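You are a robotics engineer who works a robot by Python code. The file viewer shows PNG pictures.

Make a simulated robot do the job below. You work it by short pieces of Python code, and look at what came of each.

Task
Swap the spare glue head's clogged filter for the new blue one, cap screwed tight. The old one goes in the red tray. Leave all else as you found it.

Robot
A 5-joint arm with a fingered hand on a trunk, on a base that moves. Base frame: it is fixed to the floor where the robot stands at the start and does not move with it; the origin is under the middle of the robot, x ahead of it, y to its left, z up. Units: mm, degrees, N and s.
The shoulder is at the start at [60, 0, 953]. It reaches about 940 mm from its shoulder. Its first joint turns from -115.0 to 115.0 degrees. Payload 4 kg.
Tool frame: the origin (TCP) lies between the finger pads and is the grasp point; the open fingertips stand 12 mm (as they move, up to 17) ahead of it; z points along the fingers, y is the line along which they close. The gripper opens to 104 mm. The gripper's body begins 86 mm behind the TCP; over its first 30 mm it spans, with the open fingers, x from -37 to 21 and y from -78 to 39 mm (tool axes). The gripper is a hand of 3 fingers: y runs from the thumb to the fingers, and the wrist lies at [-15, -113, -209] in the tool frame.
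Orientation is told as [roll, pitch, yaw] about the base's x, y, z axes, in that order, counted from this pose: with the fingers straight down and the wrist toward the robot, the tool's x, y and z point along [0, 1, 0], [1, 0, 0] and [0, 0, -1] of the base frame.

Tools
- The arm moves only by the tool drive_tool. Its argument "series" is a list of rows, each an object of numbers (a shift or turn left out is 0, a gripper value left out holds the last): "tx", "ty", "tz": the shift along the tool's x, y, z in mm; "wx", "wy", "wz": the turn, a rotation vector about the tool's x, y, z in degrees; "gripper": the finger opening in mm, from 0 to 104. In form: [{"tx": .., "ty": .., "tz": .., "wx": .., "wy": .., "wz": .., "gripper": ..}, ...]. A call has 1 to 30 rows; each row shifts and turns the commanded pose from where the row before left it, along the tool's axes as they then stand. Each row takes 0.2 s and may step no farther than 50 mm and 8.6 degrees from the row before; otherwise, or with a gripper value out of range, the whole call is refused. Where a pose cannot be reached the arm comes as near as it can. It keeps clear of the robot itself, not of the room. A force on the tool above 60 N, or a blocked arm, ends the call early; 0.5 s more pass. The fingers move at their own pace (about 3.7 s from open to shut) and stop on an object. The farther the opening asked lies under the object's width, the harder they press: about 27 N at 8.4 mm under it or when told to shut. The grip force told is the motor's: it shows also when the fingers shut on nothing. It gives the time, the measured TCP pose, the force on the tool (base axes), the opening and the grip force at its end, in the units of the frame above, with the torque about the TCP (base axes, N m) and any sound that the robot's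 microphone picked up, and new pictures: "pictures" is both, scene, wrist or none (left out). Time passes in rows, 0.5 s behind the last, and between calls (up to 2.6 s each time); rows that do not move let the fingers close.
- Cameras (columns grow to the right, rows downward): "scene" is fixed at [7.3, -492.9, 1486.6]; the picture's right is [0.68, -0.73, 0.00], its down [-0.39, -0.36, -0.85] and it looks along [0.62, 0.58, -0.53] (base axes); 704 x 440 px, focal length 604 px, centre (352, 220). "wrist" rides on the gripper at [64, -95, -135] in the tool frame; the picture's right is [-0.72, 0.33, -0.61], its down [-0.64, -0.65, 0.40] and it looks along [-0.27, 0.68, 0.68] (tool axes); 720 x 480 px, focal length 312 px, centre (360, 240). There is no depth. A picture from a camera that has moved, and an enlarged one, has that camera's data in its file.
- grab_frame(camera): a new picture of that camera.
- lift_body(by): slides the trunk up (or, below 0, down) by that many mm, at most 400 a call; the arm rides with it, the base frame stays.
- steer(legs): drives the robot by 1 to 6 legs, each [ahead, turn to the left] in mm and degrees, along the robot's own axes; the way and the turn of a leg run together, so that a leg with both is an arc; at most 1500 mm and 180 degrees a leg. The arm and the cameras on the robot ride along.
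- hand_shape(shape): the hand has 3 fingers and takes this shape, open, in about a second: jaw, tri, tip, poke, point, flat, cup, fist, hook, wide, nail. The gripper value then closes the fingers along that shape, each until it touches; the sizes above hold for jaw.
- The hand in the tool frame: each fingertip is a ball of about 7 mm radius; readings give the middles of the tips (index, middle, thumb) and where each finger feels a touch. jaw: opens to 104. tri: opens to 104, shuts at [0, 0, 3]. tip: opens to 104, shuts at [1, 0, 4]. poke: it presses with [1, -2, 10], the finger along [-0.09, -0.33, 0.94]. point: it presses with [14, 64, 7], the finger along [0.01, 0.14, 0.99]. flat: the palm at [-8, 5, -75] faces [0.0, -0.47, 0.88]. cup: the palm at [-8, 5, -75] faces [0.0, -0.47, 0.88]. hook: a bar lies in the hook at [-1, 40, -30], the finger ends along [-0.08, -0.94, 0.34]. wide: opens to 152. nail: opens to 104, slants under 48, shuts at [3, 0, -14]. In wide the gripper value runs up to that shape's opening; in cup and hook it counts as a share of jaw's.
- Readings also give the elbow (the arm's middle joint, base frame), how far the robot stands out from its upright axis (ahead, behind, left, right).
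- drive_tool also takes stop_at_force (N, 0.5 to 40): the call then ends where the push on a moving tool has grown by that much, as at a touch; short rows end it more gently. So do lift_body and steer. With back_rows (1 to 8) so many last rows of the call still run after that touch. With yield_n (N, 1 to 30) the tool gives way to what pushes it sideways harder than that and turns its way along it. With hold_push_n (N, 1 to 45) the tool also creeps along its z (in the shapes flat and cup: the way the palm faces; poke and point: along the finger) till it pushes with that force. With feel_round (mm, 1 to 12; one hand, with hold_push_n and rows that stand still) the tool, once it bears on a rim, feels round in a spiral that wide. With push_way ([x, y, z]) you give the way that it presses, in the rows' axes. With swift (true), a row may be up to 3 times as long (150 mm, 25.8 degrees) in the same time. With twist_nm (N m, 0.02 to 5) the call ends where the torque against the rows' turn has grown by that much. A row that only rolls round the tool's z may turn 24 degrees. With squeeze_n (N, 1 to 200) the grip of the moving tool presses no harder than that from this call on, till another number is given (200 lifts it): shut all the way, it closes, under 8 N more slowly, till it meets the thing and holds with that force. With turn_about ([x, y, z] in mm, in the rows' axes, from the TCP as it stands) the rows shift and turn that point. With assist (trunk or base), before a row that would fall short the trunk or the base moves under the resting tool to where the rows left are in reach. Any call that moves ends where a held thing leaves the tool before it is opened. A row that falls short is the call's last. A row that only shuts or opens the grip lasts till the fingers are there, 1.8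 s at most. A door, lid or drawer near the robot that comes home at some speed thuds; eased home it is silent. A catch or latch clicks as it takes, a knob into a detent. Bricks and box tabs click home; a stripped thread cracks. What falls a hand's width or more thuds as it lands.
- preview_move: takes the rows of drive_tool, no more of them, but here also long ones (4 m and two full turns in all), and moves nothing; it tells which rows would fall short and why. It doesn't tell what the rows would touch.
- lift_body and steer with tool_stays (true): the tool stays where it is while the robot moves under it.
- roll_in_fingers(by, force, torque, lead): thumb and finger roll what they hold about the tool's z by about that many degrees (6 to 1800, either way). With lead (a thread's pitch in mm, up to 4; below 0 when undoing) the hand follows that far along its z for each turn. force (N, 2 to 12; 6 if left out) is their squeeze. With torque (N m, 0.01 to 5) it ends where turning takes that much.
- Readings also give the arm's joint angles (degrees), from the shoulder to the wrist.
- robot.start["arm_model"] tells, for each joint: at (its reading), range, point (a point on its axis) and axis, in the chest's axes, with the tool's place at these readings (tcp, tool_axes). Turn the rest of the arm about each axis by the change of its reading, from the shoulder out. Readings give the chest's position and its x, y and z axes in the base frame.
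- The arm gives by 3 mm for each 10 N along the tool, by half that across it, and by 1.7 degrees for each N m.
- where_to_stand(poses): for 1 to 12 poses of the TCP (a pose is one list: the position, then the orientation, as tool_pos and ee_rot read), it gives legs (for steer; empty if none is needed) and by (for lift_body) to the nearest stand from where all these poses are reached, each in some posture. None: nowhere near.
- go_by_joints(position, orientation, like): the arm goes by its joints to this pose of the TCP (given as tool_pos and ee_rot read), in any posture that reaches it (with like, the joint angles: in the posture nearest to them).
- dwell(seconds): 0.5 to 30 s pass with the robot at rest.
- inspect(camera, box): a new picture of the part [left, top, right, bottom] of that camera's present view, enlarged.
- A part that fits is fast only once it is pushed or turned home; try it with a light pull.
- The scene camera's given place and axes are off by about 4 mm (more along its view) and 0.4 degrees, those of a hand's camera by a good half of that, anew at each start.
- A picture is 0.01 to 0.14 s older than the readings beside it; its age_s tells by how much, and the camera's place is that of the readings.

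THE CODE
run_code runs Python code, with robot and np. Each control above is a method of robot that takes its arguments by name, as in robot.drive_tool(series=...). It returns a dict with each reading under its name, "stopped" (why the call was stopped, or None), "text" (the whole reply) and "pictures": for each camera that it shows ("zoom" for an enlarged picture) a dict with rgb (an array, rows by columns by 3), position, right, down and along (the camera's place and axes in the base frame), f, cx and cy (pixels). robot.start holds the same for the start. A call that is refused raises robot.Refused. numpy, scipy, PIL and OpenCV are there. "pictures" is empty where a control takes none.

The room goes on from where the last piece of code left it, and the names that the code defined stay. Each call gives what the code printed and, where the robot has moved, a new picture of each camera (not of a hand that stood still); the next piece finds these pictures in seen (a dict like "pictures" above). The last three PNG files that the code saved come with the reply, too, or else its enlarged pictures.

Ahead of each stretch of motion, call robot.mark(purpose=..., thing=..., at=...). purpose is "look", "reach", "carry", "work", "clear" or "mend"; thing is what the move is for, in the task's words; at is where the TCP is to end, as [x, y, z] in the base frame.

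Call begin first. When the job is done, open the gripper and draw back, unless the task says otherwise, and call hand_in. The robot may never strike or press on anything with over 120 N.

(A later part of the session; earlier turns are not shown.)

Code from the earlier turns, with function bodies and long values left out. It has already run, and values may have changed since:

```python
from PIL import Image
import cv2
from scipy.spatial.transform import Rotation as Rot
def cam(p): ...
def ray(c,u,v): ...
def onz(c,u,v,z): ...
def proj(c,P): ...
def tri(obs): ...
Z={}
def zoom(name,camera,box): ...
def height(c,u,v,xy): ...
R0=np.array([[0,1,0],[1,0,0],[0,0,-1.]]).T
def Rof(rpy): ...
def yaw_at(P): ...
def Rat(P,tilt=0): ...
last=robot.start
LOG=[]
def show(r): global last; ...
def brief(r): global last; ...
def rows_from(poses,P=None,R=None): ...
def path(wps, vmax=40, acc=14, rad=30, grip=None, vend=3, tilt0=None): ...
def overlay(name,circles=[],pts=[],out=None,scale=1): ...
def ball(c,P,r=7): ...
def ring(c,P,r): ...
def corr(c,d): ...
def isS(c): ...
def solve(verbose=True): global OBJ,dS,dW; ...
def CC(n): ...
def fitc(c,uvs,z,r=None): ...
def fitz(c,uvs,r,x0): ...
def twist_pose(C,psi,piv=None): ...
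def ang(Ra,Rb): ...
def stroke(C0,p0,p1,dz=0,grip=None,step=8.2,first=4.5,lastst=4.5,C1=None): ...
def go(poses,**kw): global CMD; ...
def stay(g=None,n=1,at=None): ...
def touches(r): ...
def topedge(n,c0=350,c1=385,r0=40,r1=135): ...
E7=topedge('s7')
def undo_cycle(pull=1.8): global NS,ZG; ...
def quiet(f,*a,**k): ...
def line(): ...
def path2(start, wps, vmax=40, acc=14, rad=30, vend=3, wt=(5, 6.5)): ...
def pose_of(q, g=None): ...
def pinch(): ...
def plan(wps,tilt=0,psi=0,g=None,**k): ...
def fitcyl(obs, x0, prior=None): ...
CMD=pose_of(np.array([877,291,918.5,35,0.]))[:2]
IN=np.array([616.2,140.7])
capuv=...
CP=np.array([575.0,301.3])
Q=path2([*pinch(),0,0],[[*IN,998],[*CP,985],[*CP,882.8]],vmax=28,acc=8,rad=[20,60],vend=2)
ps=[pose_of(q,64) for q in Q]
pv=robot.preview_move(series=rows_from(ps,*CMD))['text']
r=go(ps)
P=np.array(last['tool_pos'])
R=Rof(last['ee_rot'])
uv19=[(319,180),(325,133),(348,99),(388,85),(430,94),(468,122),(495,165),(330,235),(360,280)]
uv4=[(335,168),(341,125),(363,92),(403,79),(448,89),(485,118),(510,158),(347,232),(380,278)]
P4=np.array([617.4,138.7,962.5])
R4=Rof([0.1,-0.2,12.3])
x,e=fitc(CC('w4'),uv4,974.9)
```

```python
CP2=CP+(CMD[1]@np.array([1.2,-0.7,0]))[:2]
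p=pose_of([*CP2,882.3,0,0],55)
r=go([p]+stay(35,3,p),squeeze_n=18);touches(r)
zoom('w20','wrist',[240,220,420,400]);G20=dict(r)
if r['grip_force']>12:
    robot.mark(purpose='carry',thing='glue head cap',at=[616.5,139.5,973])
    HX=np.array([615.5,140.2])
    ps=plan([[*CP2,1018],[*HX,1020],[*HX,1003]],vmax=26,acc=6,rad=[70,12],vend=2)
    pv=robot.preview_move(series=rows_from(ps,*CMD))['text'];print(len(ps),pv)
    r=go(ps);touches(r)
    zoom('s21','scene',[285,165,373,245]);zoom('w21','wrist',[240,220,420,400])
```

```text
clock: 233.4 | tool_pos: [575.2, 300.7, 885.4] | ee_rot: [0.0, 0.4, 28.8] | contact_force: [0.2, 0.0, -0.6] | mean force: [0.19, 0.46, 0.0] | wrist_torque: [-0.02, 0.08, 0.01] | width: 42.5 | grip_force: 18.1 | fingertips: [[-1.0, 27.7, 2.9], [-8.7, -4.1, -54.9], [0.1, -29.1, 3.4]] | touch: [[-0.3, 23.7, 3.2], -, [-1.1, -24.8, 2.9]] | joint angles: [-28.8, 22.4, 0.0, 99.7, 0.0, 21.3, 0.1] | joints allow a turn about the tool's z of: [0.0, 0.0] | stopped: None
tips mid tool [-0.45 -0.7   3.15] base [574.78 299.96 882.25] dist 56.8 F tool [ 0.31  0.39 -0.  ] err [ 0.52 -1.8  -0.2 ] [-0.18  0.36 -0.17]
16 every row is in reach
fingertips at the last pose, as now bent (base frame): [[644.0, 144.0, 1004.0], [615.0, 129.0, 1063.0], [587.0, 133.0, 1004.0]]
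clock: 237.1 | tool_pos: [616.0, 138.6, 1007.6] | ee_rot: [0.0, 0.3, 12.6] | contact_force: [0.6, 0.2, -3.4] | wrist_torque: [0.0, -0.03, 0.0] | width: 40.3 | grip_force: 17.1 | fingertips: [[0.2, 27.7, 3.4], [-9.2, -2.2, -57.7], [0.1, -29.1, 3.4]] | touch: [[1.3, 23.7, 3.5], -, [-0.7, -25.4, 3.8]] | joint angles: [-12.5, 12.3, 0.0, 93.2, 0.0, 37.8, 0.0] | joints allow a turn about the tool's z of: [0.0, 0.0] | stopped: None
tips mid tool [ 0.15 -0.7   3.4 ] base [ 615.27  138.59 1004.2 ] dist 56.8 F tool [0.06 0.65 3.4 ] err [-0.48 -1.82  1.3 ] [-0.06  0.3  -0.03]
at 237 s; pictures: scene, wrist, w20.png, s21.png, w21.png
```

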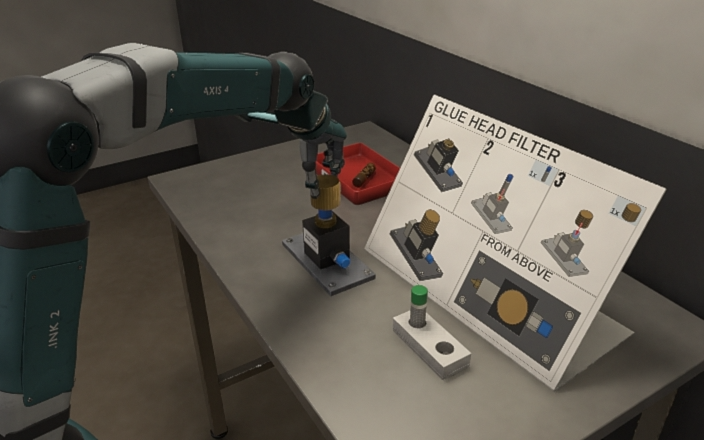

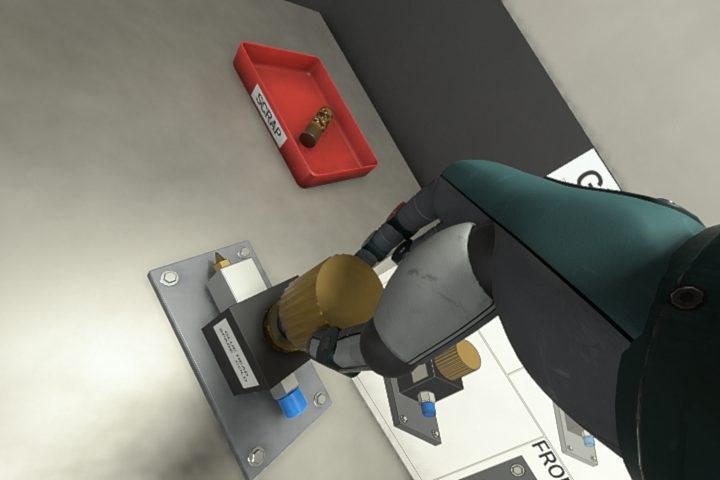

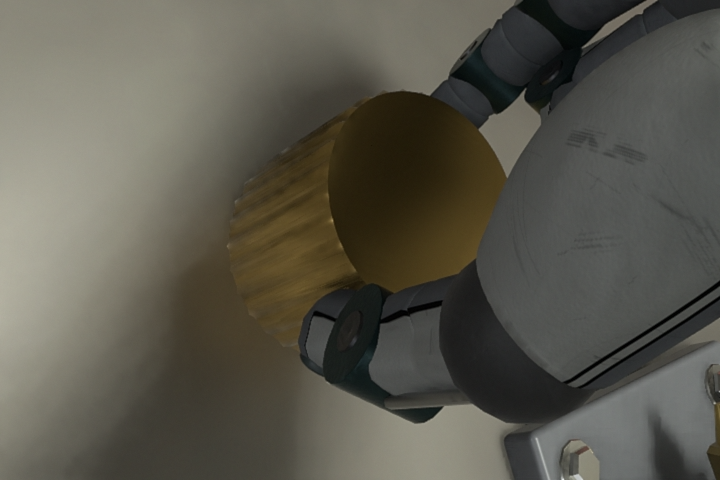

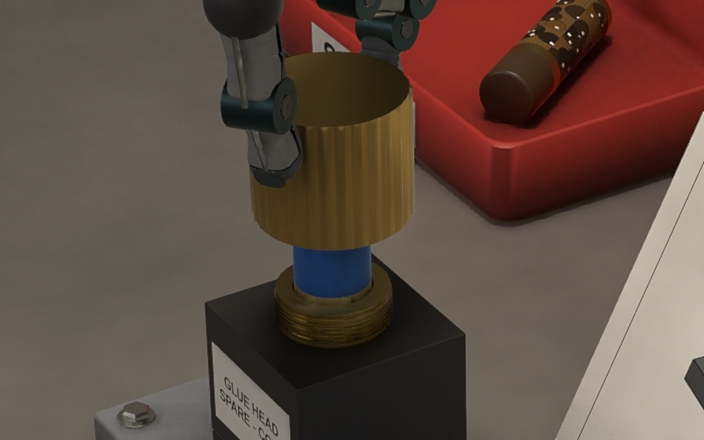

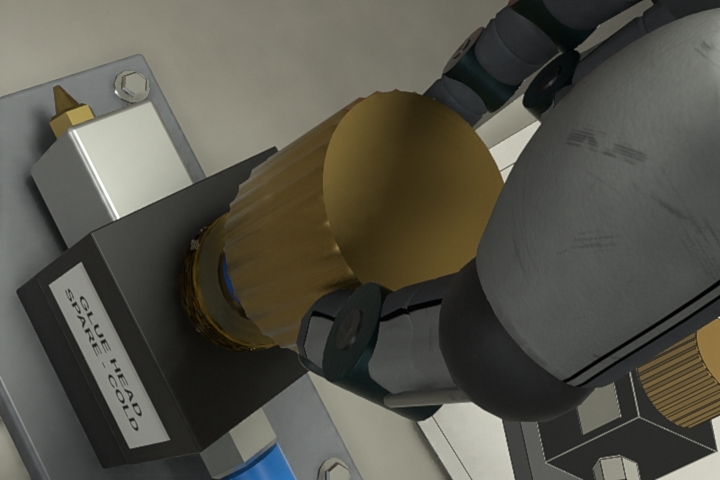

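```python
uv21=[(323,183),(330,135),(354,103),(392,92),(435,102),(472,130),(498,172),(333,238),(355,278)]
print(fitz(CC('w21'),uv21,23.8,[616,139,1015]), onz(CC('w21'),92,233,932.8),onz(CC('w21'),17,292,863.4),OBJ['blkFL'],OBJ['blkFLb'])
HX2=np.array([615.8,140.2])
zs=[1000.5,996,991,986,981.5,978,975.8,974.2,972.8,971.4,970,968.8,967.8]
r=go([pose_of([*HX2,z,0,0]) for z in zs],stop_at_force=6);touches(r)
zoom('s22','scene',[295,180,360,240]);zoom('w22','wrist',[240,220,420,400])
Image.fromarray(np.hstack([Z[n]['rgb'][50:400,190:480] for n in('s5','u21','s22')])).save('cmp.png')
```

```text
(array([ 615.98,  137.47, 1013.31]), np.float64(0.23233036078433716)) [595.02 174.12 932.8 ] [594.67 173.85 863.4 ] [595.9  175.11 932.81] [595.46 174.7  863.39]
clock: 239.8 | tool_pos: [617.3, 139.5, 973.7] | ee_rot: [0.0, 0.2, 12.6] | contact_force: [-0.3, 0.9, 0.4] | wrist_torque: [-0.02, 0.05, 0.04] | width: 40.6 | grip_force: 18.0 | fingertips: [[0.3, 27.4, 4.2], [-9.2, -2.2, -57.7], [0.8, -30.0, 2.8]] | touch: [[0.5, 23.0, 3.6], -, [-0.3, -24.5, 3.5]] | joint angles: [-12.6, 13.6, 0.0, 97.1, 0.0, 32.6, 0.1] | joints allow a turn about the tool's z of: [0.0, 0.0] | stopped: None
tips mid tool [ 0.55 -1.3   3.5 ] base [615.9  139.75 970.2 ] dist 57.4 F tool [ 0.94 -0.1  -0.4 ] err [ 0.52 -0.92  2.6 ] [-0.03  0.2  -0.02]
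at 240 s; pictures: scene, wrist, s22.png, w22.png, cmp.png
```

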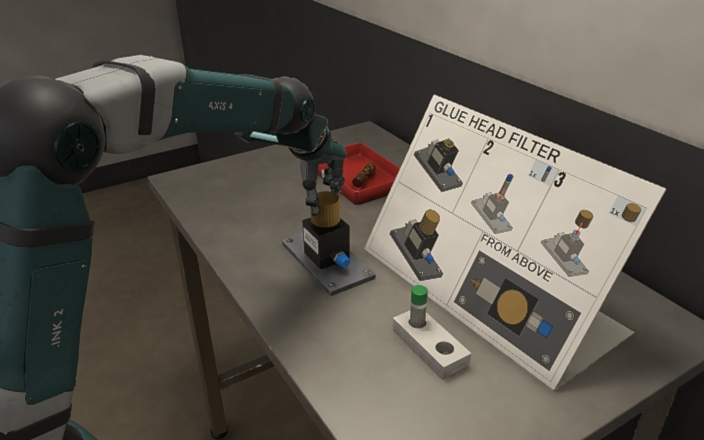

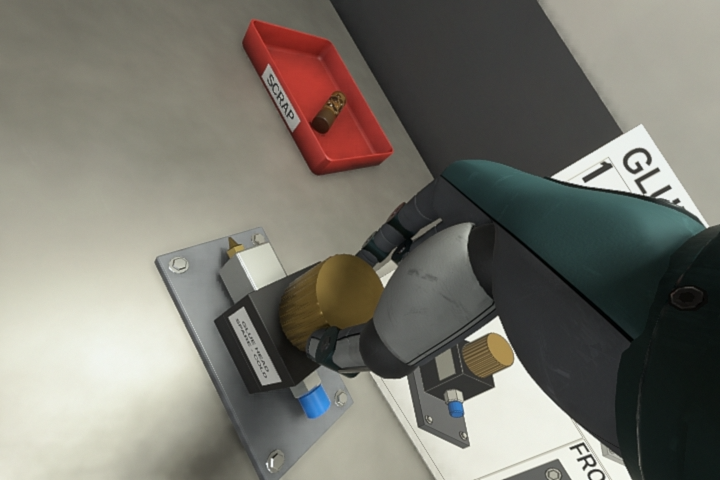

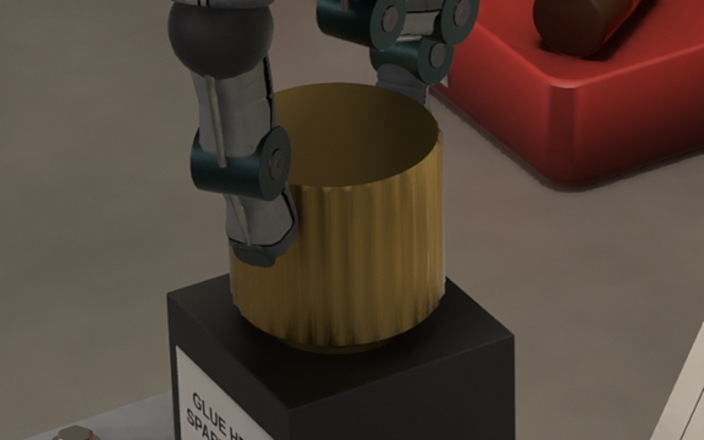

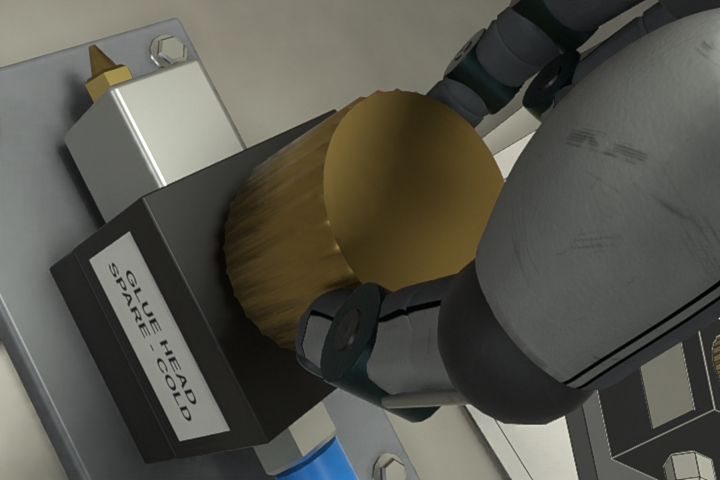

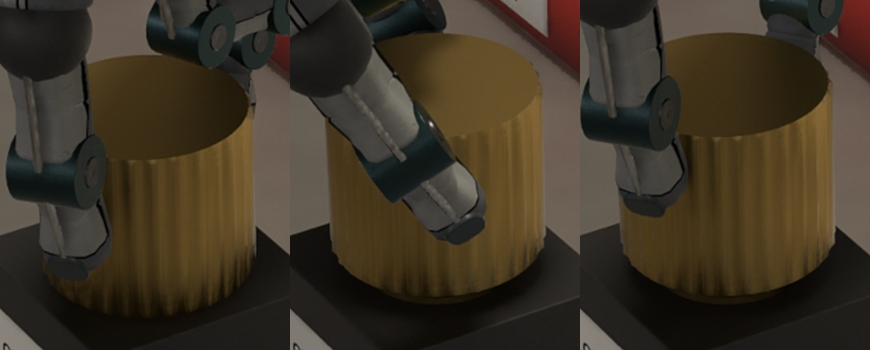

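```python
def level(n): return np.median(E7[:22]-topedge(n)[:22])/3.77
print('before',level('s22'),'tight ref',np.median(topedge('s7',340,352,95)-topedge('s5',340,352,95))/3.77)
robot.mark(purpose='work',thing='glue head cap',at=[616.5,139.5,963])
r=brief(robot.roll_in_fingers(by=60,force=8,torque=0.25));touches(r)
zoom('s23','scene',[295,180,360,240]);print(level('s23'),topedge('s23'))
Image.fromarray(np.hstack([Z[n]['rgb'][50:400,190:480] for n in('s22','s23')])).save('cmp.png')
```

```text
before 5.544418061275904 tight ref -0.34018382934525754
clock: 246.7 | tool_pos: [616.4, 140.1, 973.0] | ee_rot: [0.1, 0.3, 12.6] | contact_force: [0.2, 0.4, -0.7] | wrist_torque: [-0.04, 0.01, -0.03] | width: 43.7 | grip_force: 0.1 | fingertips: [[9.8, 29.7, 4.4], [-9.4, -2.1, -51.6], [-11.1, -32.9, 3.3]] | joint angles: [-12.6, 13.6, 0.0, 97.3, 0.0, 32.4, 0.1] | fingers rolled: 60.0 | strokes: 3 | stopped: None
tips mid tool [-0.65 -1.6   3.85] base [614.96 139.12 969.16] dist 66.0 F tool [0.35 0.29 0.7 ] err [-0.38 -0.32  1.9 ] [ 0.04  0.32 -0.02]
5.271959956368368 [84.62 84.7  84.77 84.79 84.84 84.94 85.06 85.17 85.25 85.27 85.26 85.3
 85.37 85.49 85.57 85.71 85.89 86.03 86.2  86.4  86.71 86.84 86.95 87.08
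 87.24 87.52 87.74 87.95 88.18 88.37 88.68 88.88 89.16 89.48 89.67]
at 247 s; pictures: scene, wrist, s23.png, cmp.png
```

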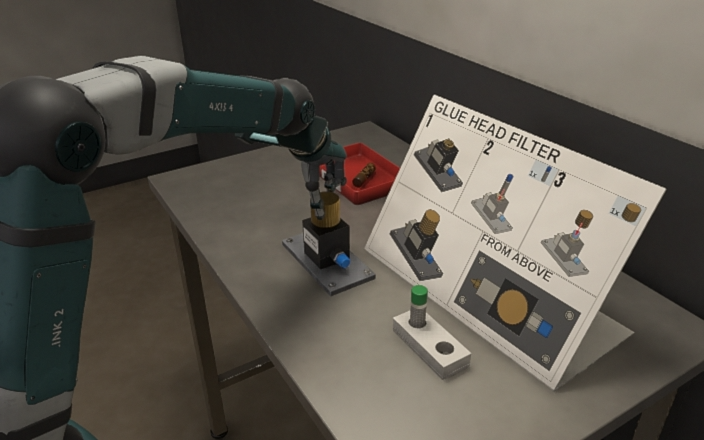

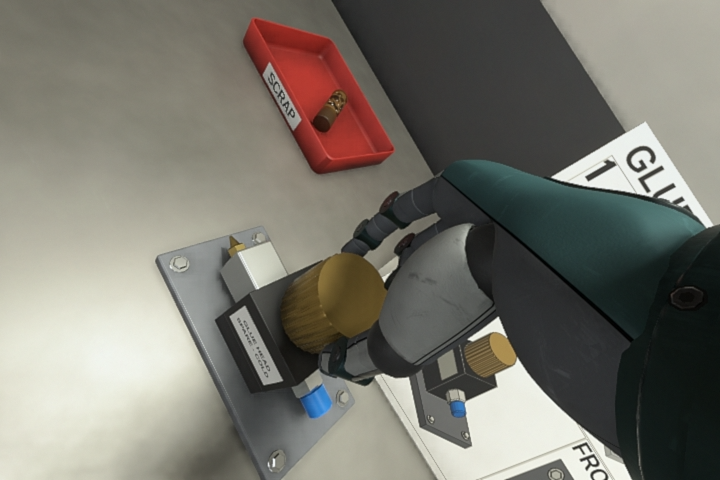

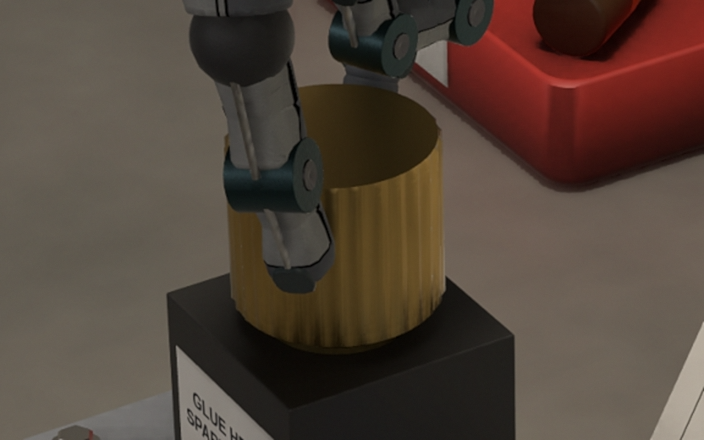

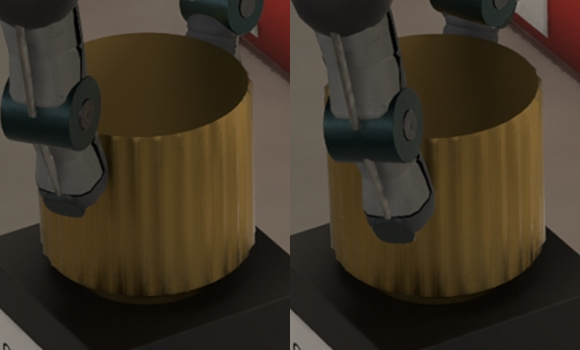

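```python
r=brief(robot.roll_in_fingers(by=720,force=8,torque=0.25));touches(r)
zoom('s24','scene',[295,180,360,240]);print(level('s24'),topedge('s24'))
```

```text
clock: 273.5 | tool_pos: [615.9, 139.7, 973.2] | ee_rot: [0.0, 0.3, 12.6] | contact_force: [-0.3, -0.8, -0.3] | mean force: [-0.27, -0.1, -0.05] | wrist_torque: [0.0, 0.0, 0.0] | width: 52.0 | grip_force: 0.0 | fingertips: [[-0.8, 31.3, 3.8], [-9.4, -2.9, -52.0], [1.8, -34.2, 2.5]] | joint angles: [-12.5, 13.6, 0.0, 97.3, 0.0, 32.4, 0.1] | fingers rolled: 400.0 | strokes: 12 | stopped: None
tips mid tool [ 0.5  -1.45  3.15] base [614.36 139.87 970.06] dist 65.6 F tool [-0.04 -0.29  0.05] err [-0.88 -0.72  2.1 ] [-0.06  0.3  -0.02]
2.978754618611648 [93.12 93.24 93.31 93.28 93.29 93.37 93.47 93.57 93.77 93.88 93.96 94.06
 94.15 94.24 94.32 94.39 94.54 94.73 94.96 95.21 95.38 95.58 95.72 95.86
 96.02 96.21 96.38 96.53 96.73 97.03 97.33 97.53 97.76 98.06 98.17]
at 274 s; pictures: scene, wrist, s24.png
```

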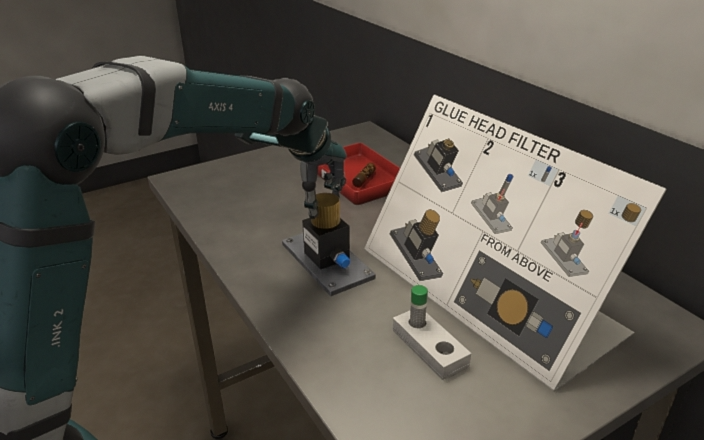

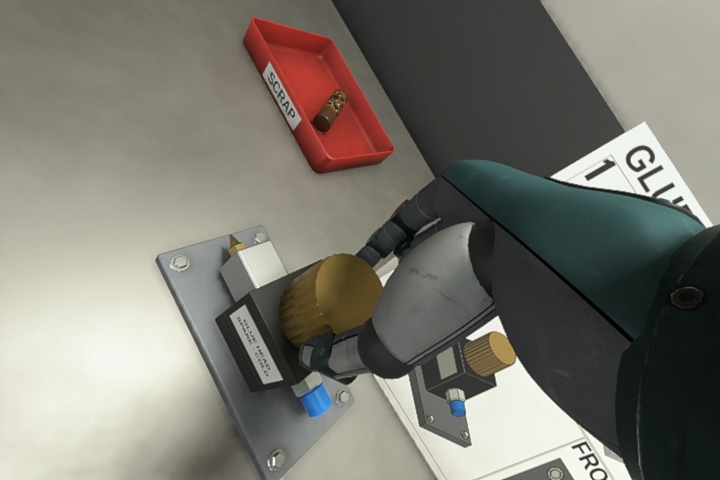

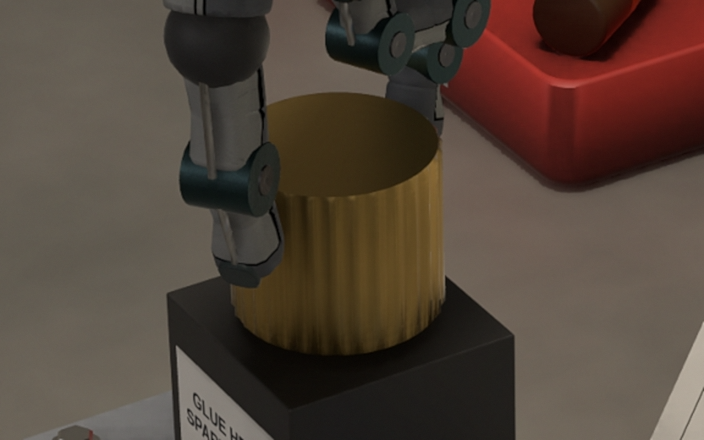

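```python
r=quiet(go,[pose_of([615.4,140.2,z,0,0]) for z in (965,962.5)]);touches(r)
for i in range(2):
    r=brief(robot.roll_in_fingers(by=720,force=8,torque=0.25))
    n=f's25{i}';zoom(n,'scene',[295,180,360,240]);print(level(n),topedge(n,340,360,90))
    if r['stopped']: break
touches(r)
```

```text
tips mid tool [ 0.15 -0.9   3.35] base [613.76 138.85 962.06] dist 66.2 F tool [-1.13 -0.45  0.6 ] err [-1.68 -1.52 -0.4 ] [-0.1   0.49 -0.13]
clock: 301.0 | tool_pos: [616.2, 138.1, 967.5] | ee_rot: [0.0, 0.4, 12.5] | contact_force: [0.0, 0.3, 0.9] | mean force: [-0.41, -0.03, -0.13] | wrist_torque: [0.0, 0.03, 0.02] | width: 51.8 | grip_force: 0.1 | fingertips: [[-0.8, 32.2, 4.2], [-8.9, -3.3, -51.3], [1.9, -34.0, 3.4]] | joint angles: [-12.5, 13.8, 0.0, 97.9, 0.0, 31.5, 0.1] | fingers rolled: 430.0 | strokes: 12 | stopped: None
0.5032013513987761 [102.16 102.13 102.07 102.07 102.14 102.17 102.24 102.33 102.36 102.37
 102.38 102.43 102.44 102.51 102.65 102.78 102.84 102.91 103.07 103.23]
clock: 344.6 | tool_pos: [615.0, 143.6, 966.9] | ee_rot: [-1.5, 0.0, 15.2] | contact_force: [0.8, 0.6, -0.3] | wrist_torque: [-0.02, -0.01, -0.02] | width: 64.3 | grip_force: 0.0 | fingertips: [[0.6, 38.3, 4.5], [-8.9, -3.8, -46.6], [0.1, -41.1, 2.6]] | joint angles: [-13.2, 13.8, 0.0, 98.0, 0.0, 31.3, -2.5] | fingers rolled: 202.0 | strokes: 6 | stopped: it turns too hard, or the strokes slip, at about 0.06 N m | stopped: it turns too hard, or the strokes slip, at about 0.06 N m
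-0.4100041650004212 [105.44 105.42 105.42 105.44 105.5  105.51 105.51 105.64 105.85 105.9
 105.84 105.83 105.9  106.05 106.25 106.47 106.53 106.54 106.54 106.57]
tips mid tool [ 0.35 -1.4   3.55] base [613.58 143.48 963.34] dist 79.4 F tool [0.38 0.93 0.29] err [-1.38  3.18  1.1 ] [-1.45 -0.36  2.57]
at 345 s; pictures: scene, wrist, s250.png, s251.png
```

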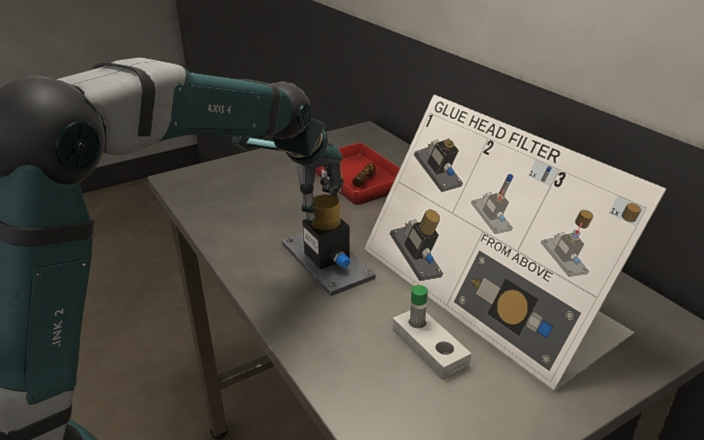

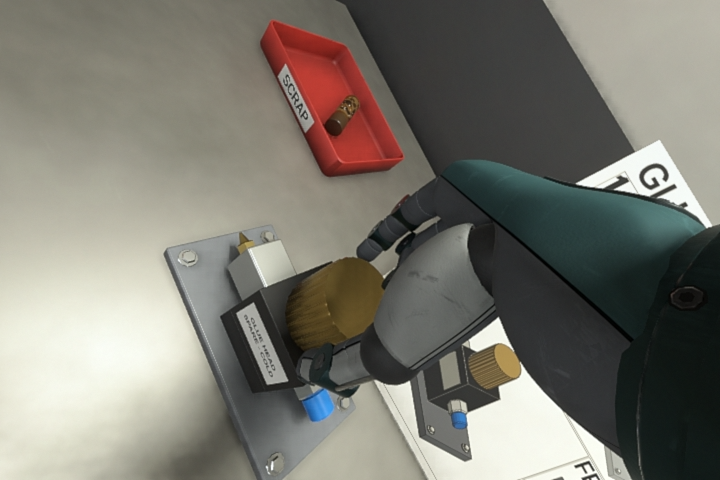

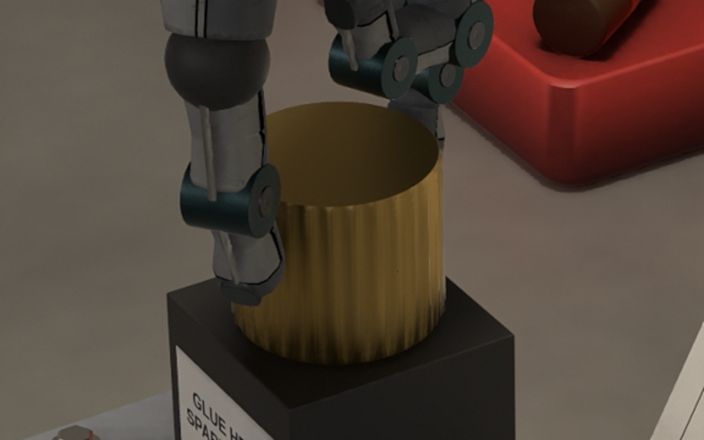

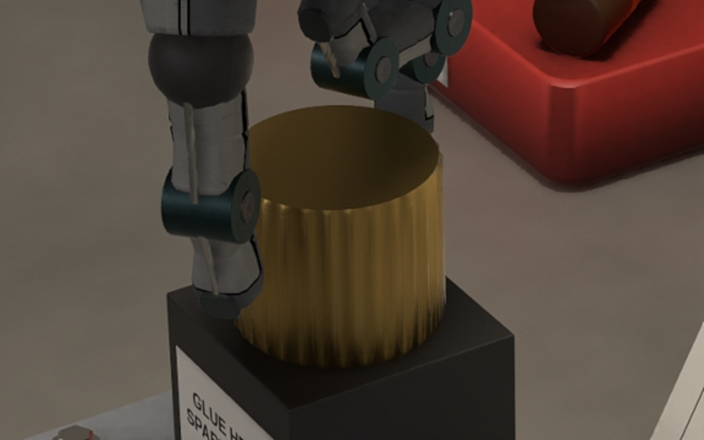

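```python
import re,ast
def tips_at(row):
    t=robot.preview_move(series=[row])['text'];return np.array(ast.literal_eval(re.search(r'\(base frame\): (\[\[.*\]\])',t).group(1)))
def get_cmd():
    f=np.array(last['fingertips']);A=[];B=[]
    for t in [(0,0,0),(300.3,0,0),(-300.6,0,0),(0,300.4,0),(0,-200.7,0),(0,0,300.2),(0,0,-300.5)]:
        A+=list(f+t);B+=list(tips_at(dict(tx=t[0],ty=t[1],tz=t[2])))
    A=np.array(A);B=np.array(B);Rr,_=Rot.align_vectors(B-B.mean(0),A-A.mean(0));R=Rr.as_matrix();return B.mean(0)-R@A.mean(0),R
c=get_cmd();print(c[0],Rot.from_matrix(c[1]@R0.T).as_euler('xyz',degrees=True),last['tool_pos'],last['ee_rot'])
Image.fromarray(np.vstack([Z[n]['rgb'][170:260,290:460] for n in('s5','s251')])).resize((680,720)).save('cmp.png')
```

```text
[614.67 143.56 966.75] [-1.44  0.1  15.04] [615.0, 143.6, 966.9] [-1.5, 0.0, 15.2]
at 345 s; pictures: scene, wrist, cmp.png
```

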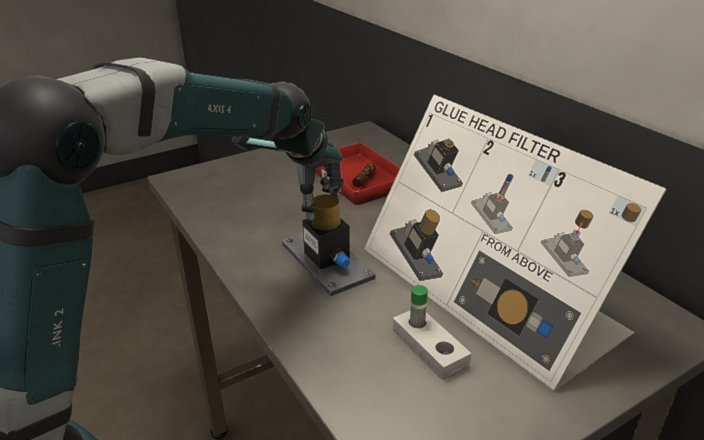

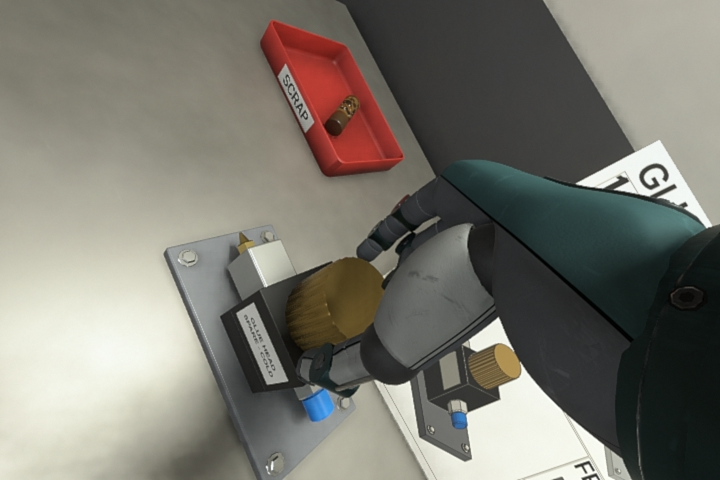

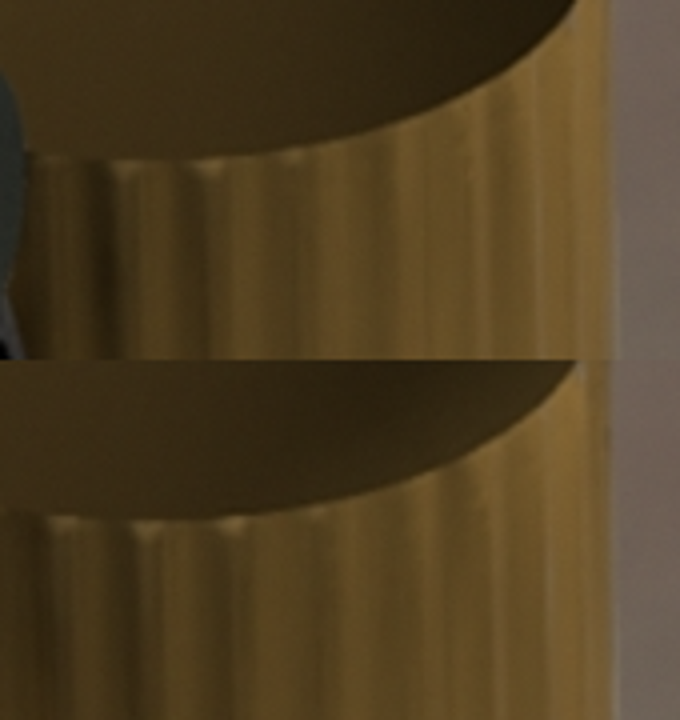

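```python
CMD=c
CT=np.array([615.5,139.0,959.5])
robot.mark(purpose='work',thing='glue head cap',at=[616.4,139,963])
a=stroke(pinch(),2,18,C1=CT,grip=56,step=5,first=4,lastst=3)
r=go(a+stay(30,3,a[-1]),squeeze_n=200);touches(r)
if r['grip_force']>20 and not r['stopped']:
    b=stroke(CT,18,-22,step=2.2,first=2,lastst=2)
    r=go(b,twist_nm=0.6);touches(r)
zoom('s26','scene',[295,180,360,240])
Image.fromarray(np.vstack([Z[n]['rgb'][170:260,290:460] for n in('s5','s251','s26')])).resize((680,1080)).save('cmp.png')
```

```text
clock: 347.5 | tool_pos: [614.9, 140.7, 961.9] | ee_rot: [-13.0, 0.0, 30.6] | contact_force: [-0.9, -2.6, 0.3] | mean force: [-1.7, -1.33, 0.0] | wrist_torque: [0.02, 0.03, -0.03] | width: 37.4 | grip_force: 23.5 | fingertips: [[-0.7, 27.2, 4.3], [-8.8, -4.2, -56.3], [-1.1, -29.4, 2.7]] | touch: [[-0.9, 24.7, 4.1], -, [-0.9, -24.5, 2.5]] | joint angles: [-14.1, 13.3, 0.0, 99.8, 0.0, 28.2, -20.9] | joints allow a turn about the tool's z of: [0.0, 0.0] | stopped: None
tips mid tool [-0.9 -1.1  3.5] base [614.8  138.71 958.69] dist 56.6 F tool [-0.27 -2.14  0.06] err [-1.09  0.56 -0.82] [-0.05 -0.03  0.09]
clock: 351.5 | tool_pos: [617.8, 149.5, 961.7] | ee_rot: [-1.6, -0.3, 15.7] | contact_force: [3.9, 9.6, 0.8] | wrist_torque: [-0.03, -0.12, 0.04] | width: 31.8 | grip_force: 22.9 | fingertips: [[-1.5, 23.6, 2.8], [-9.0, -3.4, -59.0], [20.5, -8.1, -3.0]] | touch: [[-2.4, 19.1, 2.4], -, [14.1, -9.5, -6.6]] | joint angles: [-13.5, 14.1, 0.0, 98.4, 0.0, 30.2, -2.6] | joints allow a turn about the tool's z of: [0.0, 0.0] | stopped in row 10: the torque grew by the amount asked; the commanded pose is now the measured one | stopped: stopped in row 10: the torque grew by the amount asked; the commanded pose is now the measured one
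CMD reset to measured
tips mid tool [ 9.5   7.75 -0.1 ] base [622.69 160.74 961.58] dist 39.0 F tool [ 8.16  6.36 -1.  ] err [0. 0. 0.] [0. 0. 0.]
at 351 s; pictures: scene, wrist, s26.png, cmp.png
```

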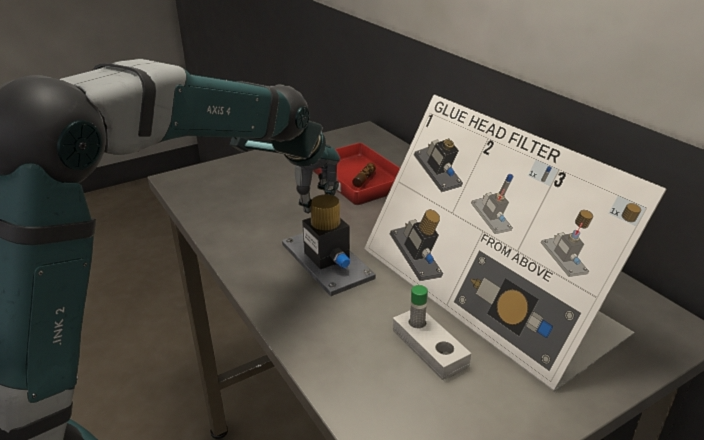

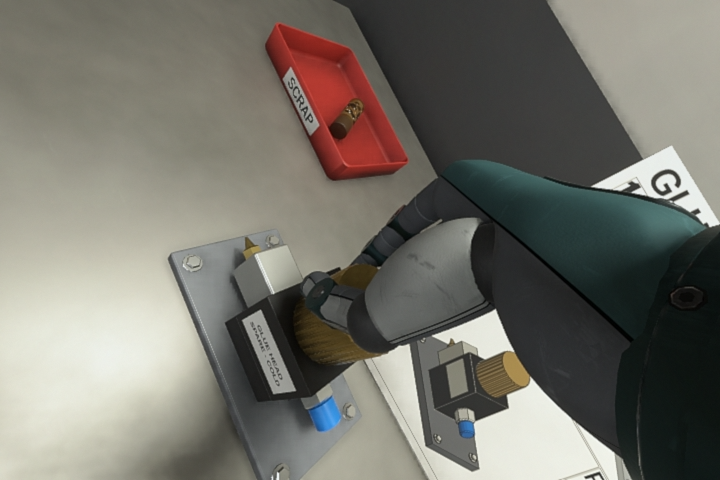

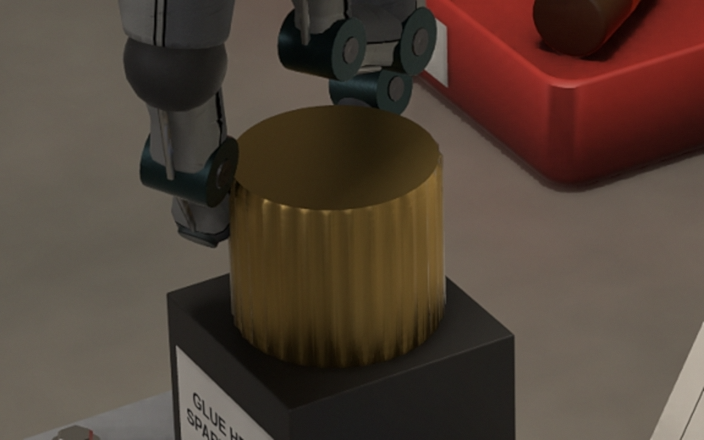

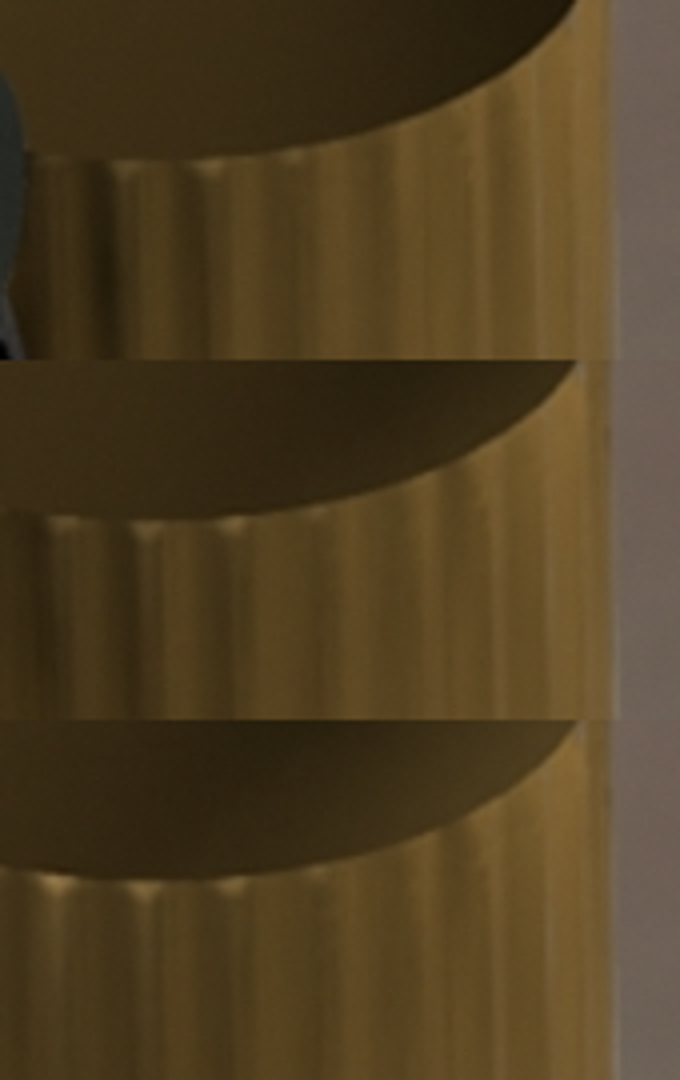

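```python
print([ (n,round(float(topedge(n,340,372,95).mean()),2)) for n in ('s251','s26')])
CMD=get_cmd();Cn=pinch();xh=CMD[1][:,0].copy();xh[2]=0;print(Cn)
END=[540,230,1050]
robot.mark(purpose='clear',thing='glue head cap',at=END)
pre=[Cn+xh*3,Cn+xh*8+[0,0,1],Cn+xh*13+[0,0,4],Cn+xh*17+[0,0,10],Cn+xh*19+[0,0,20]]
ps=[pose_of([*p,0,2],76) for p in pre]
Q=path2([*pre[-1],0,2],[[*(pre[-1]+xh*2+[0,0,35]),0,0],END],vmax=26,acc=18,rad=25,vend=4)
ps+=[pose_of(q,76) for q in Q]
pv=robot.preview_move(series=rows_from(ps,*CMD))['text'];print(len(ps),pv)
r=go(ps);touches(r)
zoom('s27','scene',[295,180,360,240]);zoom('s27all','scene',[260,120,520,390])
print([ (n,round(float(topedge(n,340,352,95).mean()),2),round(float(topedge(n,340,372,95).mean()),2)) for n in ('s5','s251','s27')])
Image.fromarray(np.vstack([Z[n]['rgb'][170:260,290:460] for n in('s251','s26','s27')])).resize((680,1080)).save('cmp.png')
```

```text
[('s251', 106.48), ('s26', 106.09)]
[614.23 143.41 959.23]
12 every row is in reach
fingertips at the last pose, as now bent (base frame): [[562.0, 239.0, 1050.0], [542.0, 221.0, 1112.0], [525.0, 246.0, 1056.0]]
clock: 354.5 | tool_pos: [541.4, 232.1, 1053.0] | ee_rot: [0.0, -0.1, 24.0] | contact_force: [-0.1, -0.2, 0.3] | wrist_torque: [0.02, -0.02, -0.05] | width: 73.1 | grip_force: 0.0 | fingertips: [[-0.2, 44.3, 3.1], [-9.3, -3.7, -47.4], [-0.2, -45.9, 3.1]] | joint angles: [-24.1, 4.5, 0.0, 95.8, 0.0, 42.7, 0.1] | joints allow a turn about the tool's z of: [0.0, 0.0] | stopped: None
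tips mid tool [-0.2 -0.8  3.1] base [ 540.76  231.59 1049.9 ] dist 90.2 F tool [-0.14 -0.17 -0.3 ] err [ 0.49  1.69 -0.3 ] [ 0.05 -0.09  0.05]
[('s5', 105.58, 103.61), ('s251', 105.61, 106.48), ('s27', 105.37, 106.17)]
at 354 s; pictures: scene, wrist, s27.png, s27all.png, cmp.png
```

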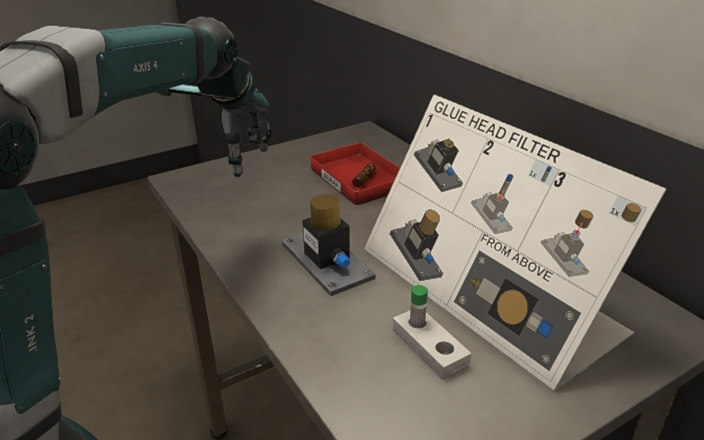

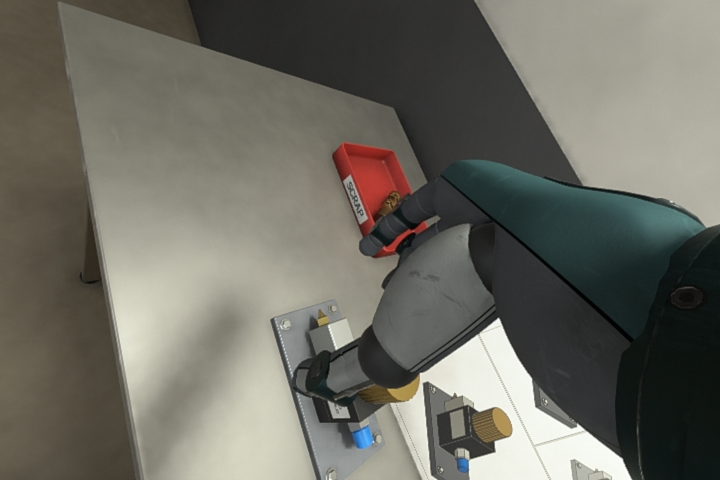

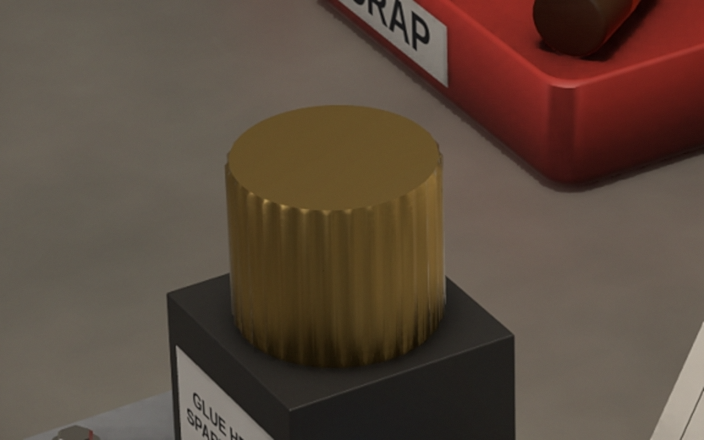

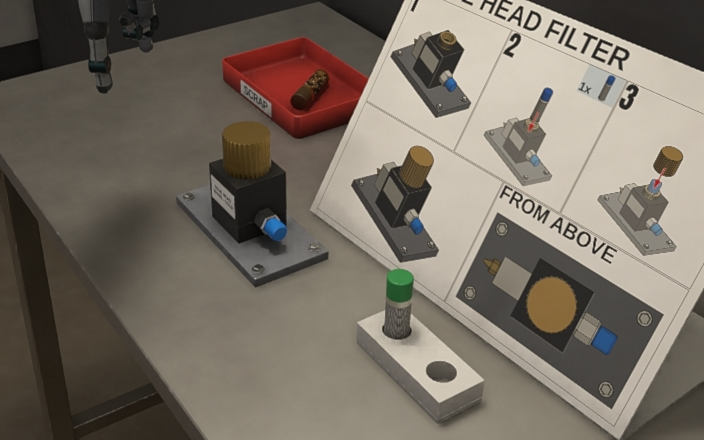

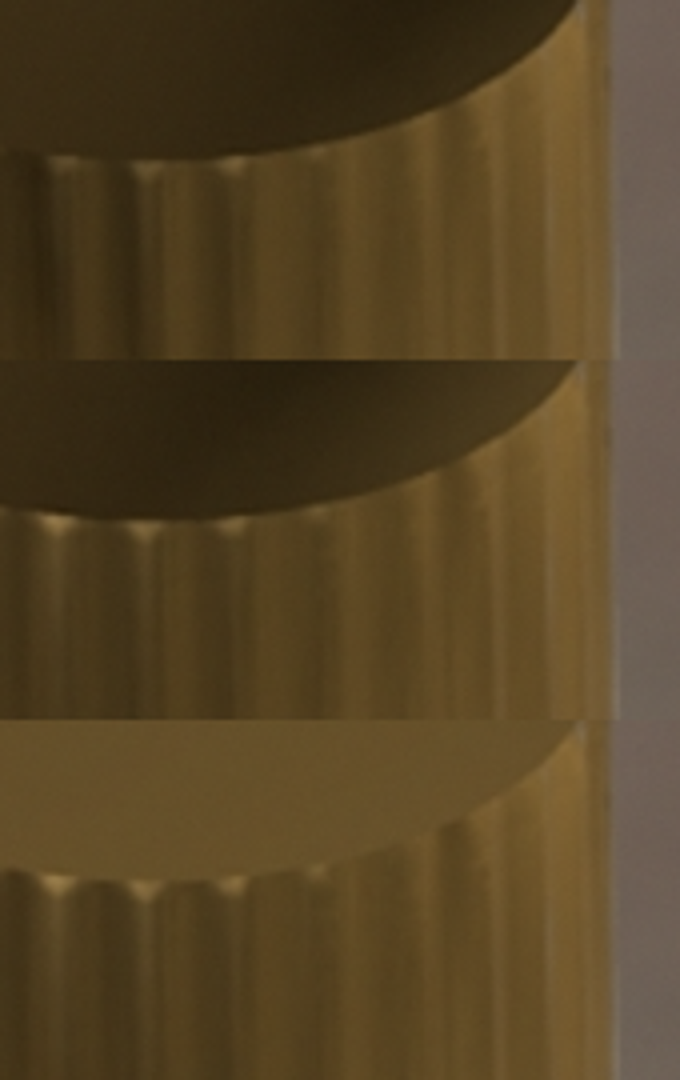

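```python
zoom('head2','scene',[270,185,388,299]);zoom('rack2','scene',[380,278,490,382]);zoom('tray2','scene',[300,135,420,210])
def shift(a,b,box):
    l,t,r_,bt=box;A=cv2.cvtColor(Z[a]['rgb'],cv2.COLOR_RGB2GRAY)[t:bt,l:r_].astype(np.float32);B=cv2.cvtColor(Z[b]['rgb'],cv2.COLOR_RGB2GRAY)[t:bt,l:r_].astype(np.float32)
    cc,M=cv2.findTransformECC(A,B,np.eye(2,3,dtype=np.float32),cv2.MOTION_TRANSLATION,(3,100,1e-6));return M[:,2],round(cc,3)
print('cap top edge px',(topedge('head2',305,370,25,60)-topedge('head',305,370,25,60)).mean())
print('block',shift('head','head2',(240,200,450,335)),'green',shift('rack','rack2',(170,20,330,230)),'tray',shift('tray','tray2',(50,100,250,330)),'card',shift('head','head2',(480,60,700,330)))
Image.fromarray(np.hstack([Z[n]['rgb'][20:220,235:445] for n in('head','head2')])).resize((1260,600),Image.BICUBIC).save('cmp.png')
print([ (r['clock'],l) for r in LOG for l in r['text'].split('\n') if 'sound' in l or 'heard' in l])
```

```text
cap top edge px -0.009879129787821865
block (array([-0.03, -0.01], dtype=float32), 1.0) green (array([-0.05, -0.02], dtype=float32), 0.998) tray (array([-0.  ,  0.02], dtype=float32), 0.996) card (array([-0.02, -0.01], dtype=float32), 1.0)
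[]
at 354 s; pictures: rack2.png, tray2.png, cmp.png
```

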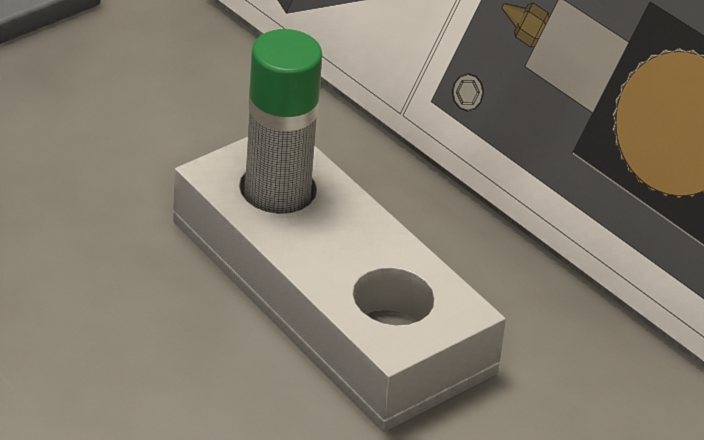

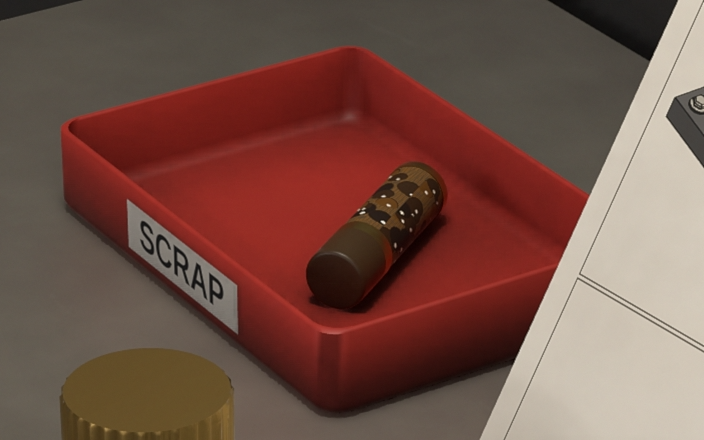

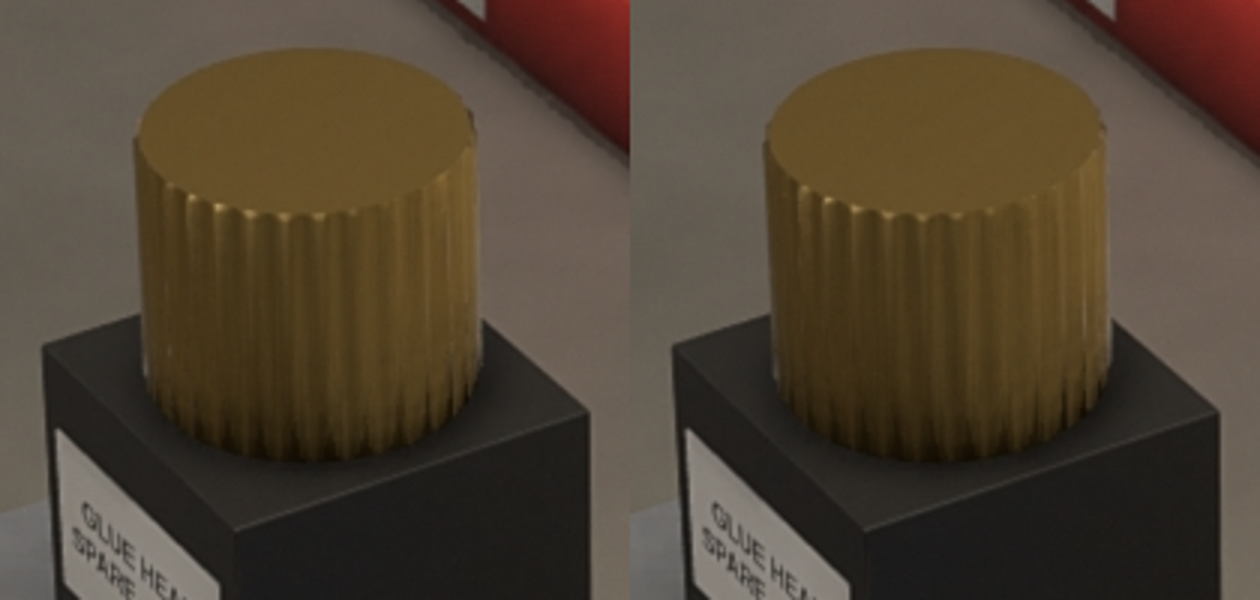

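Request:
hand_in()

```text
Handed in.
```

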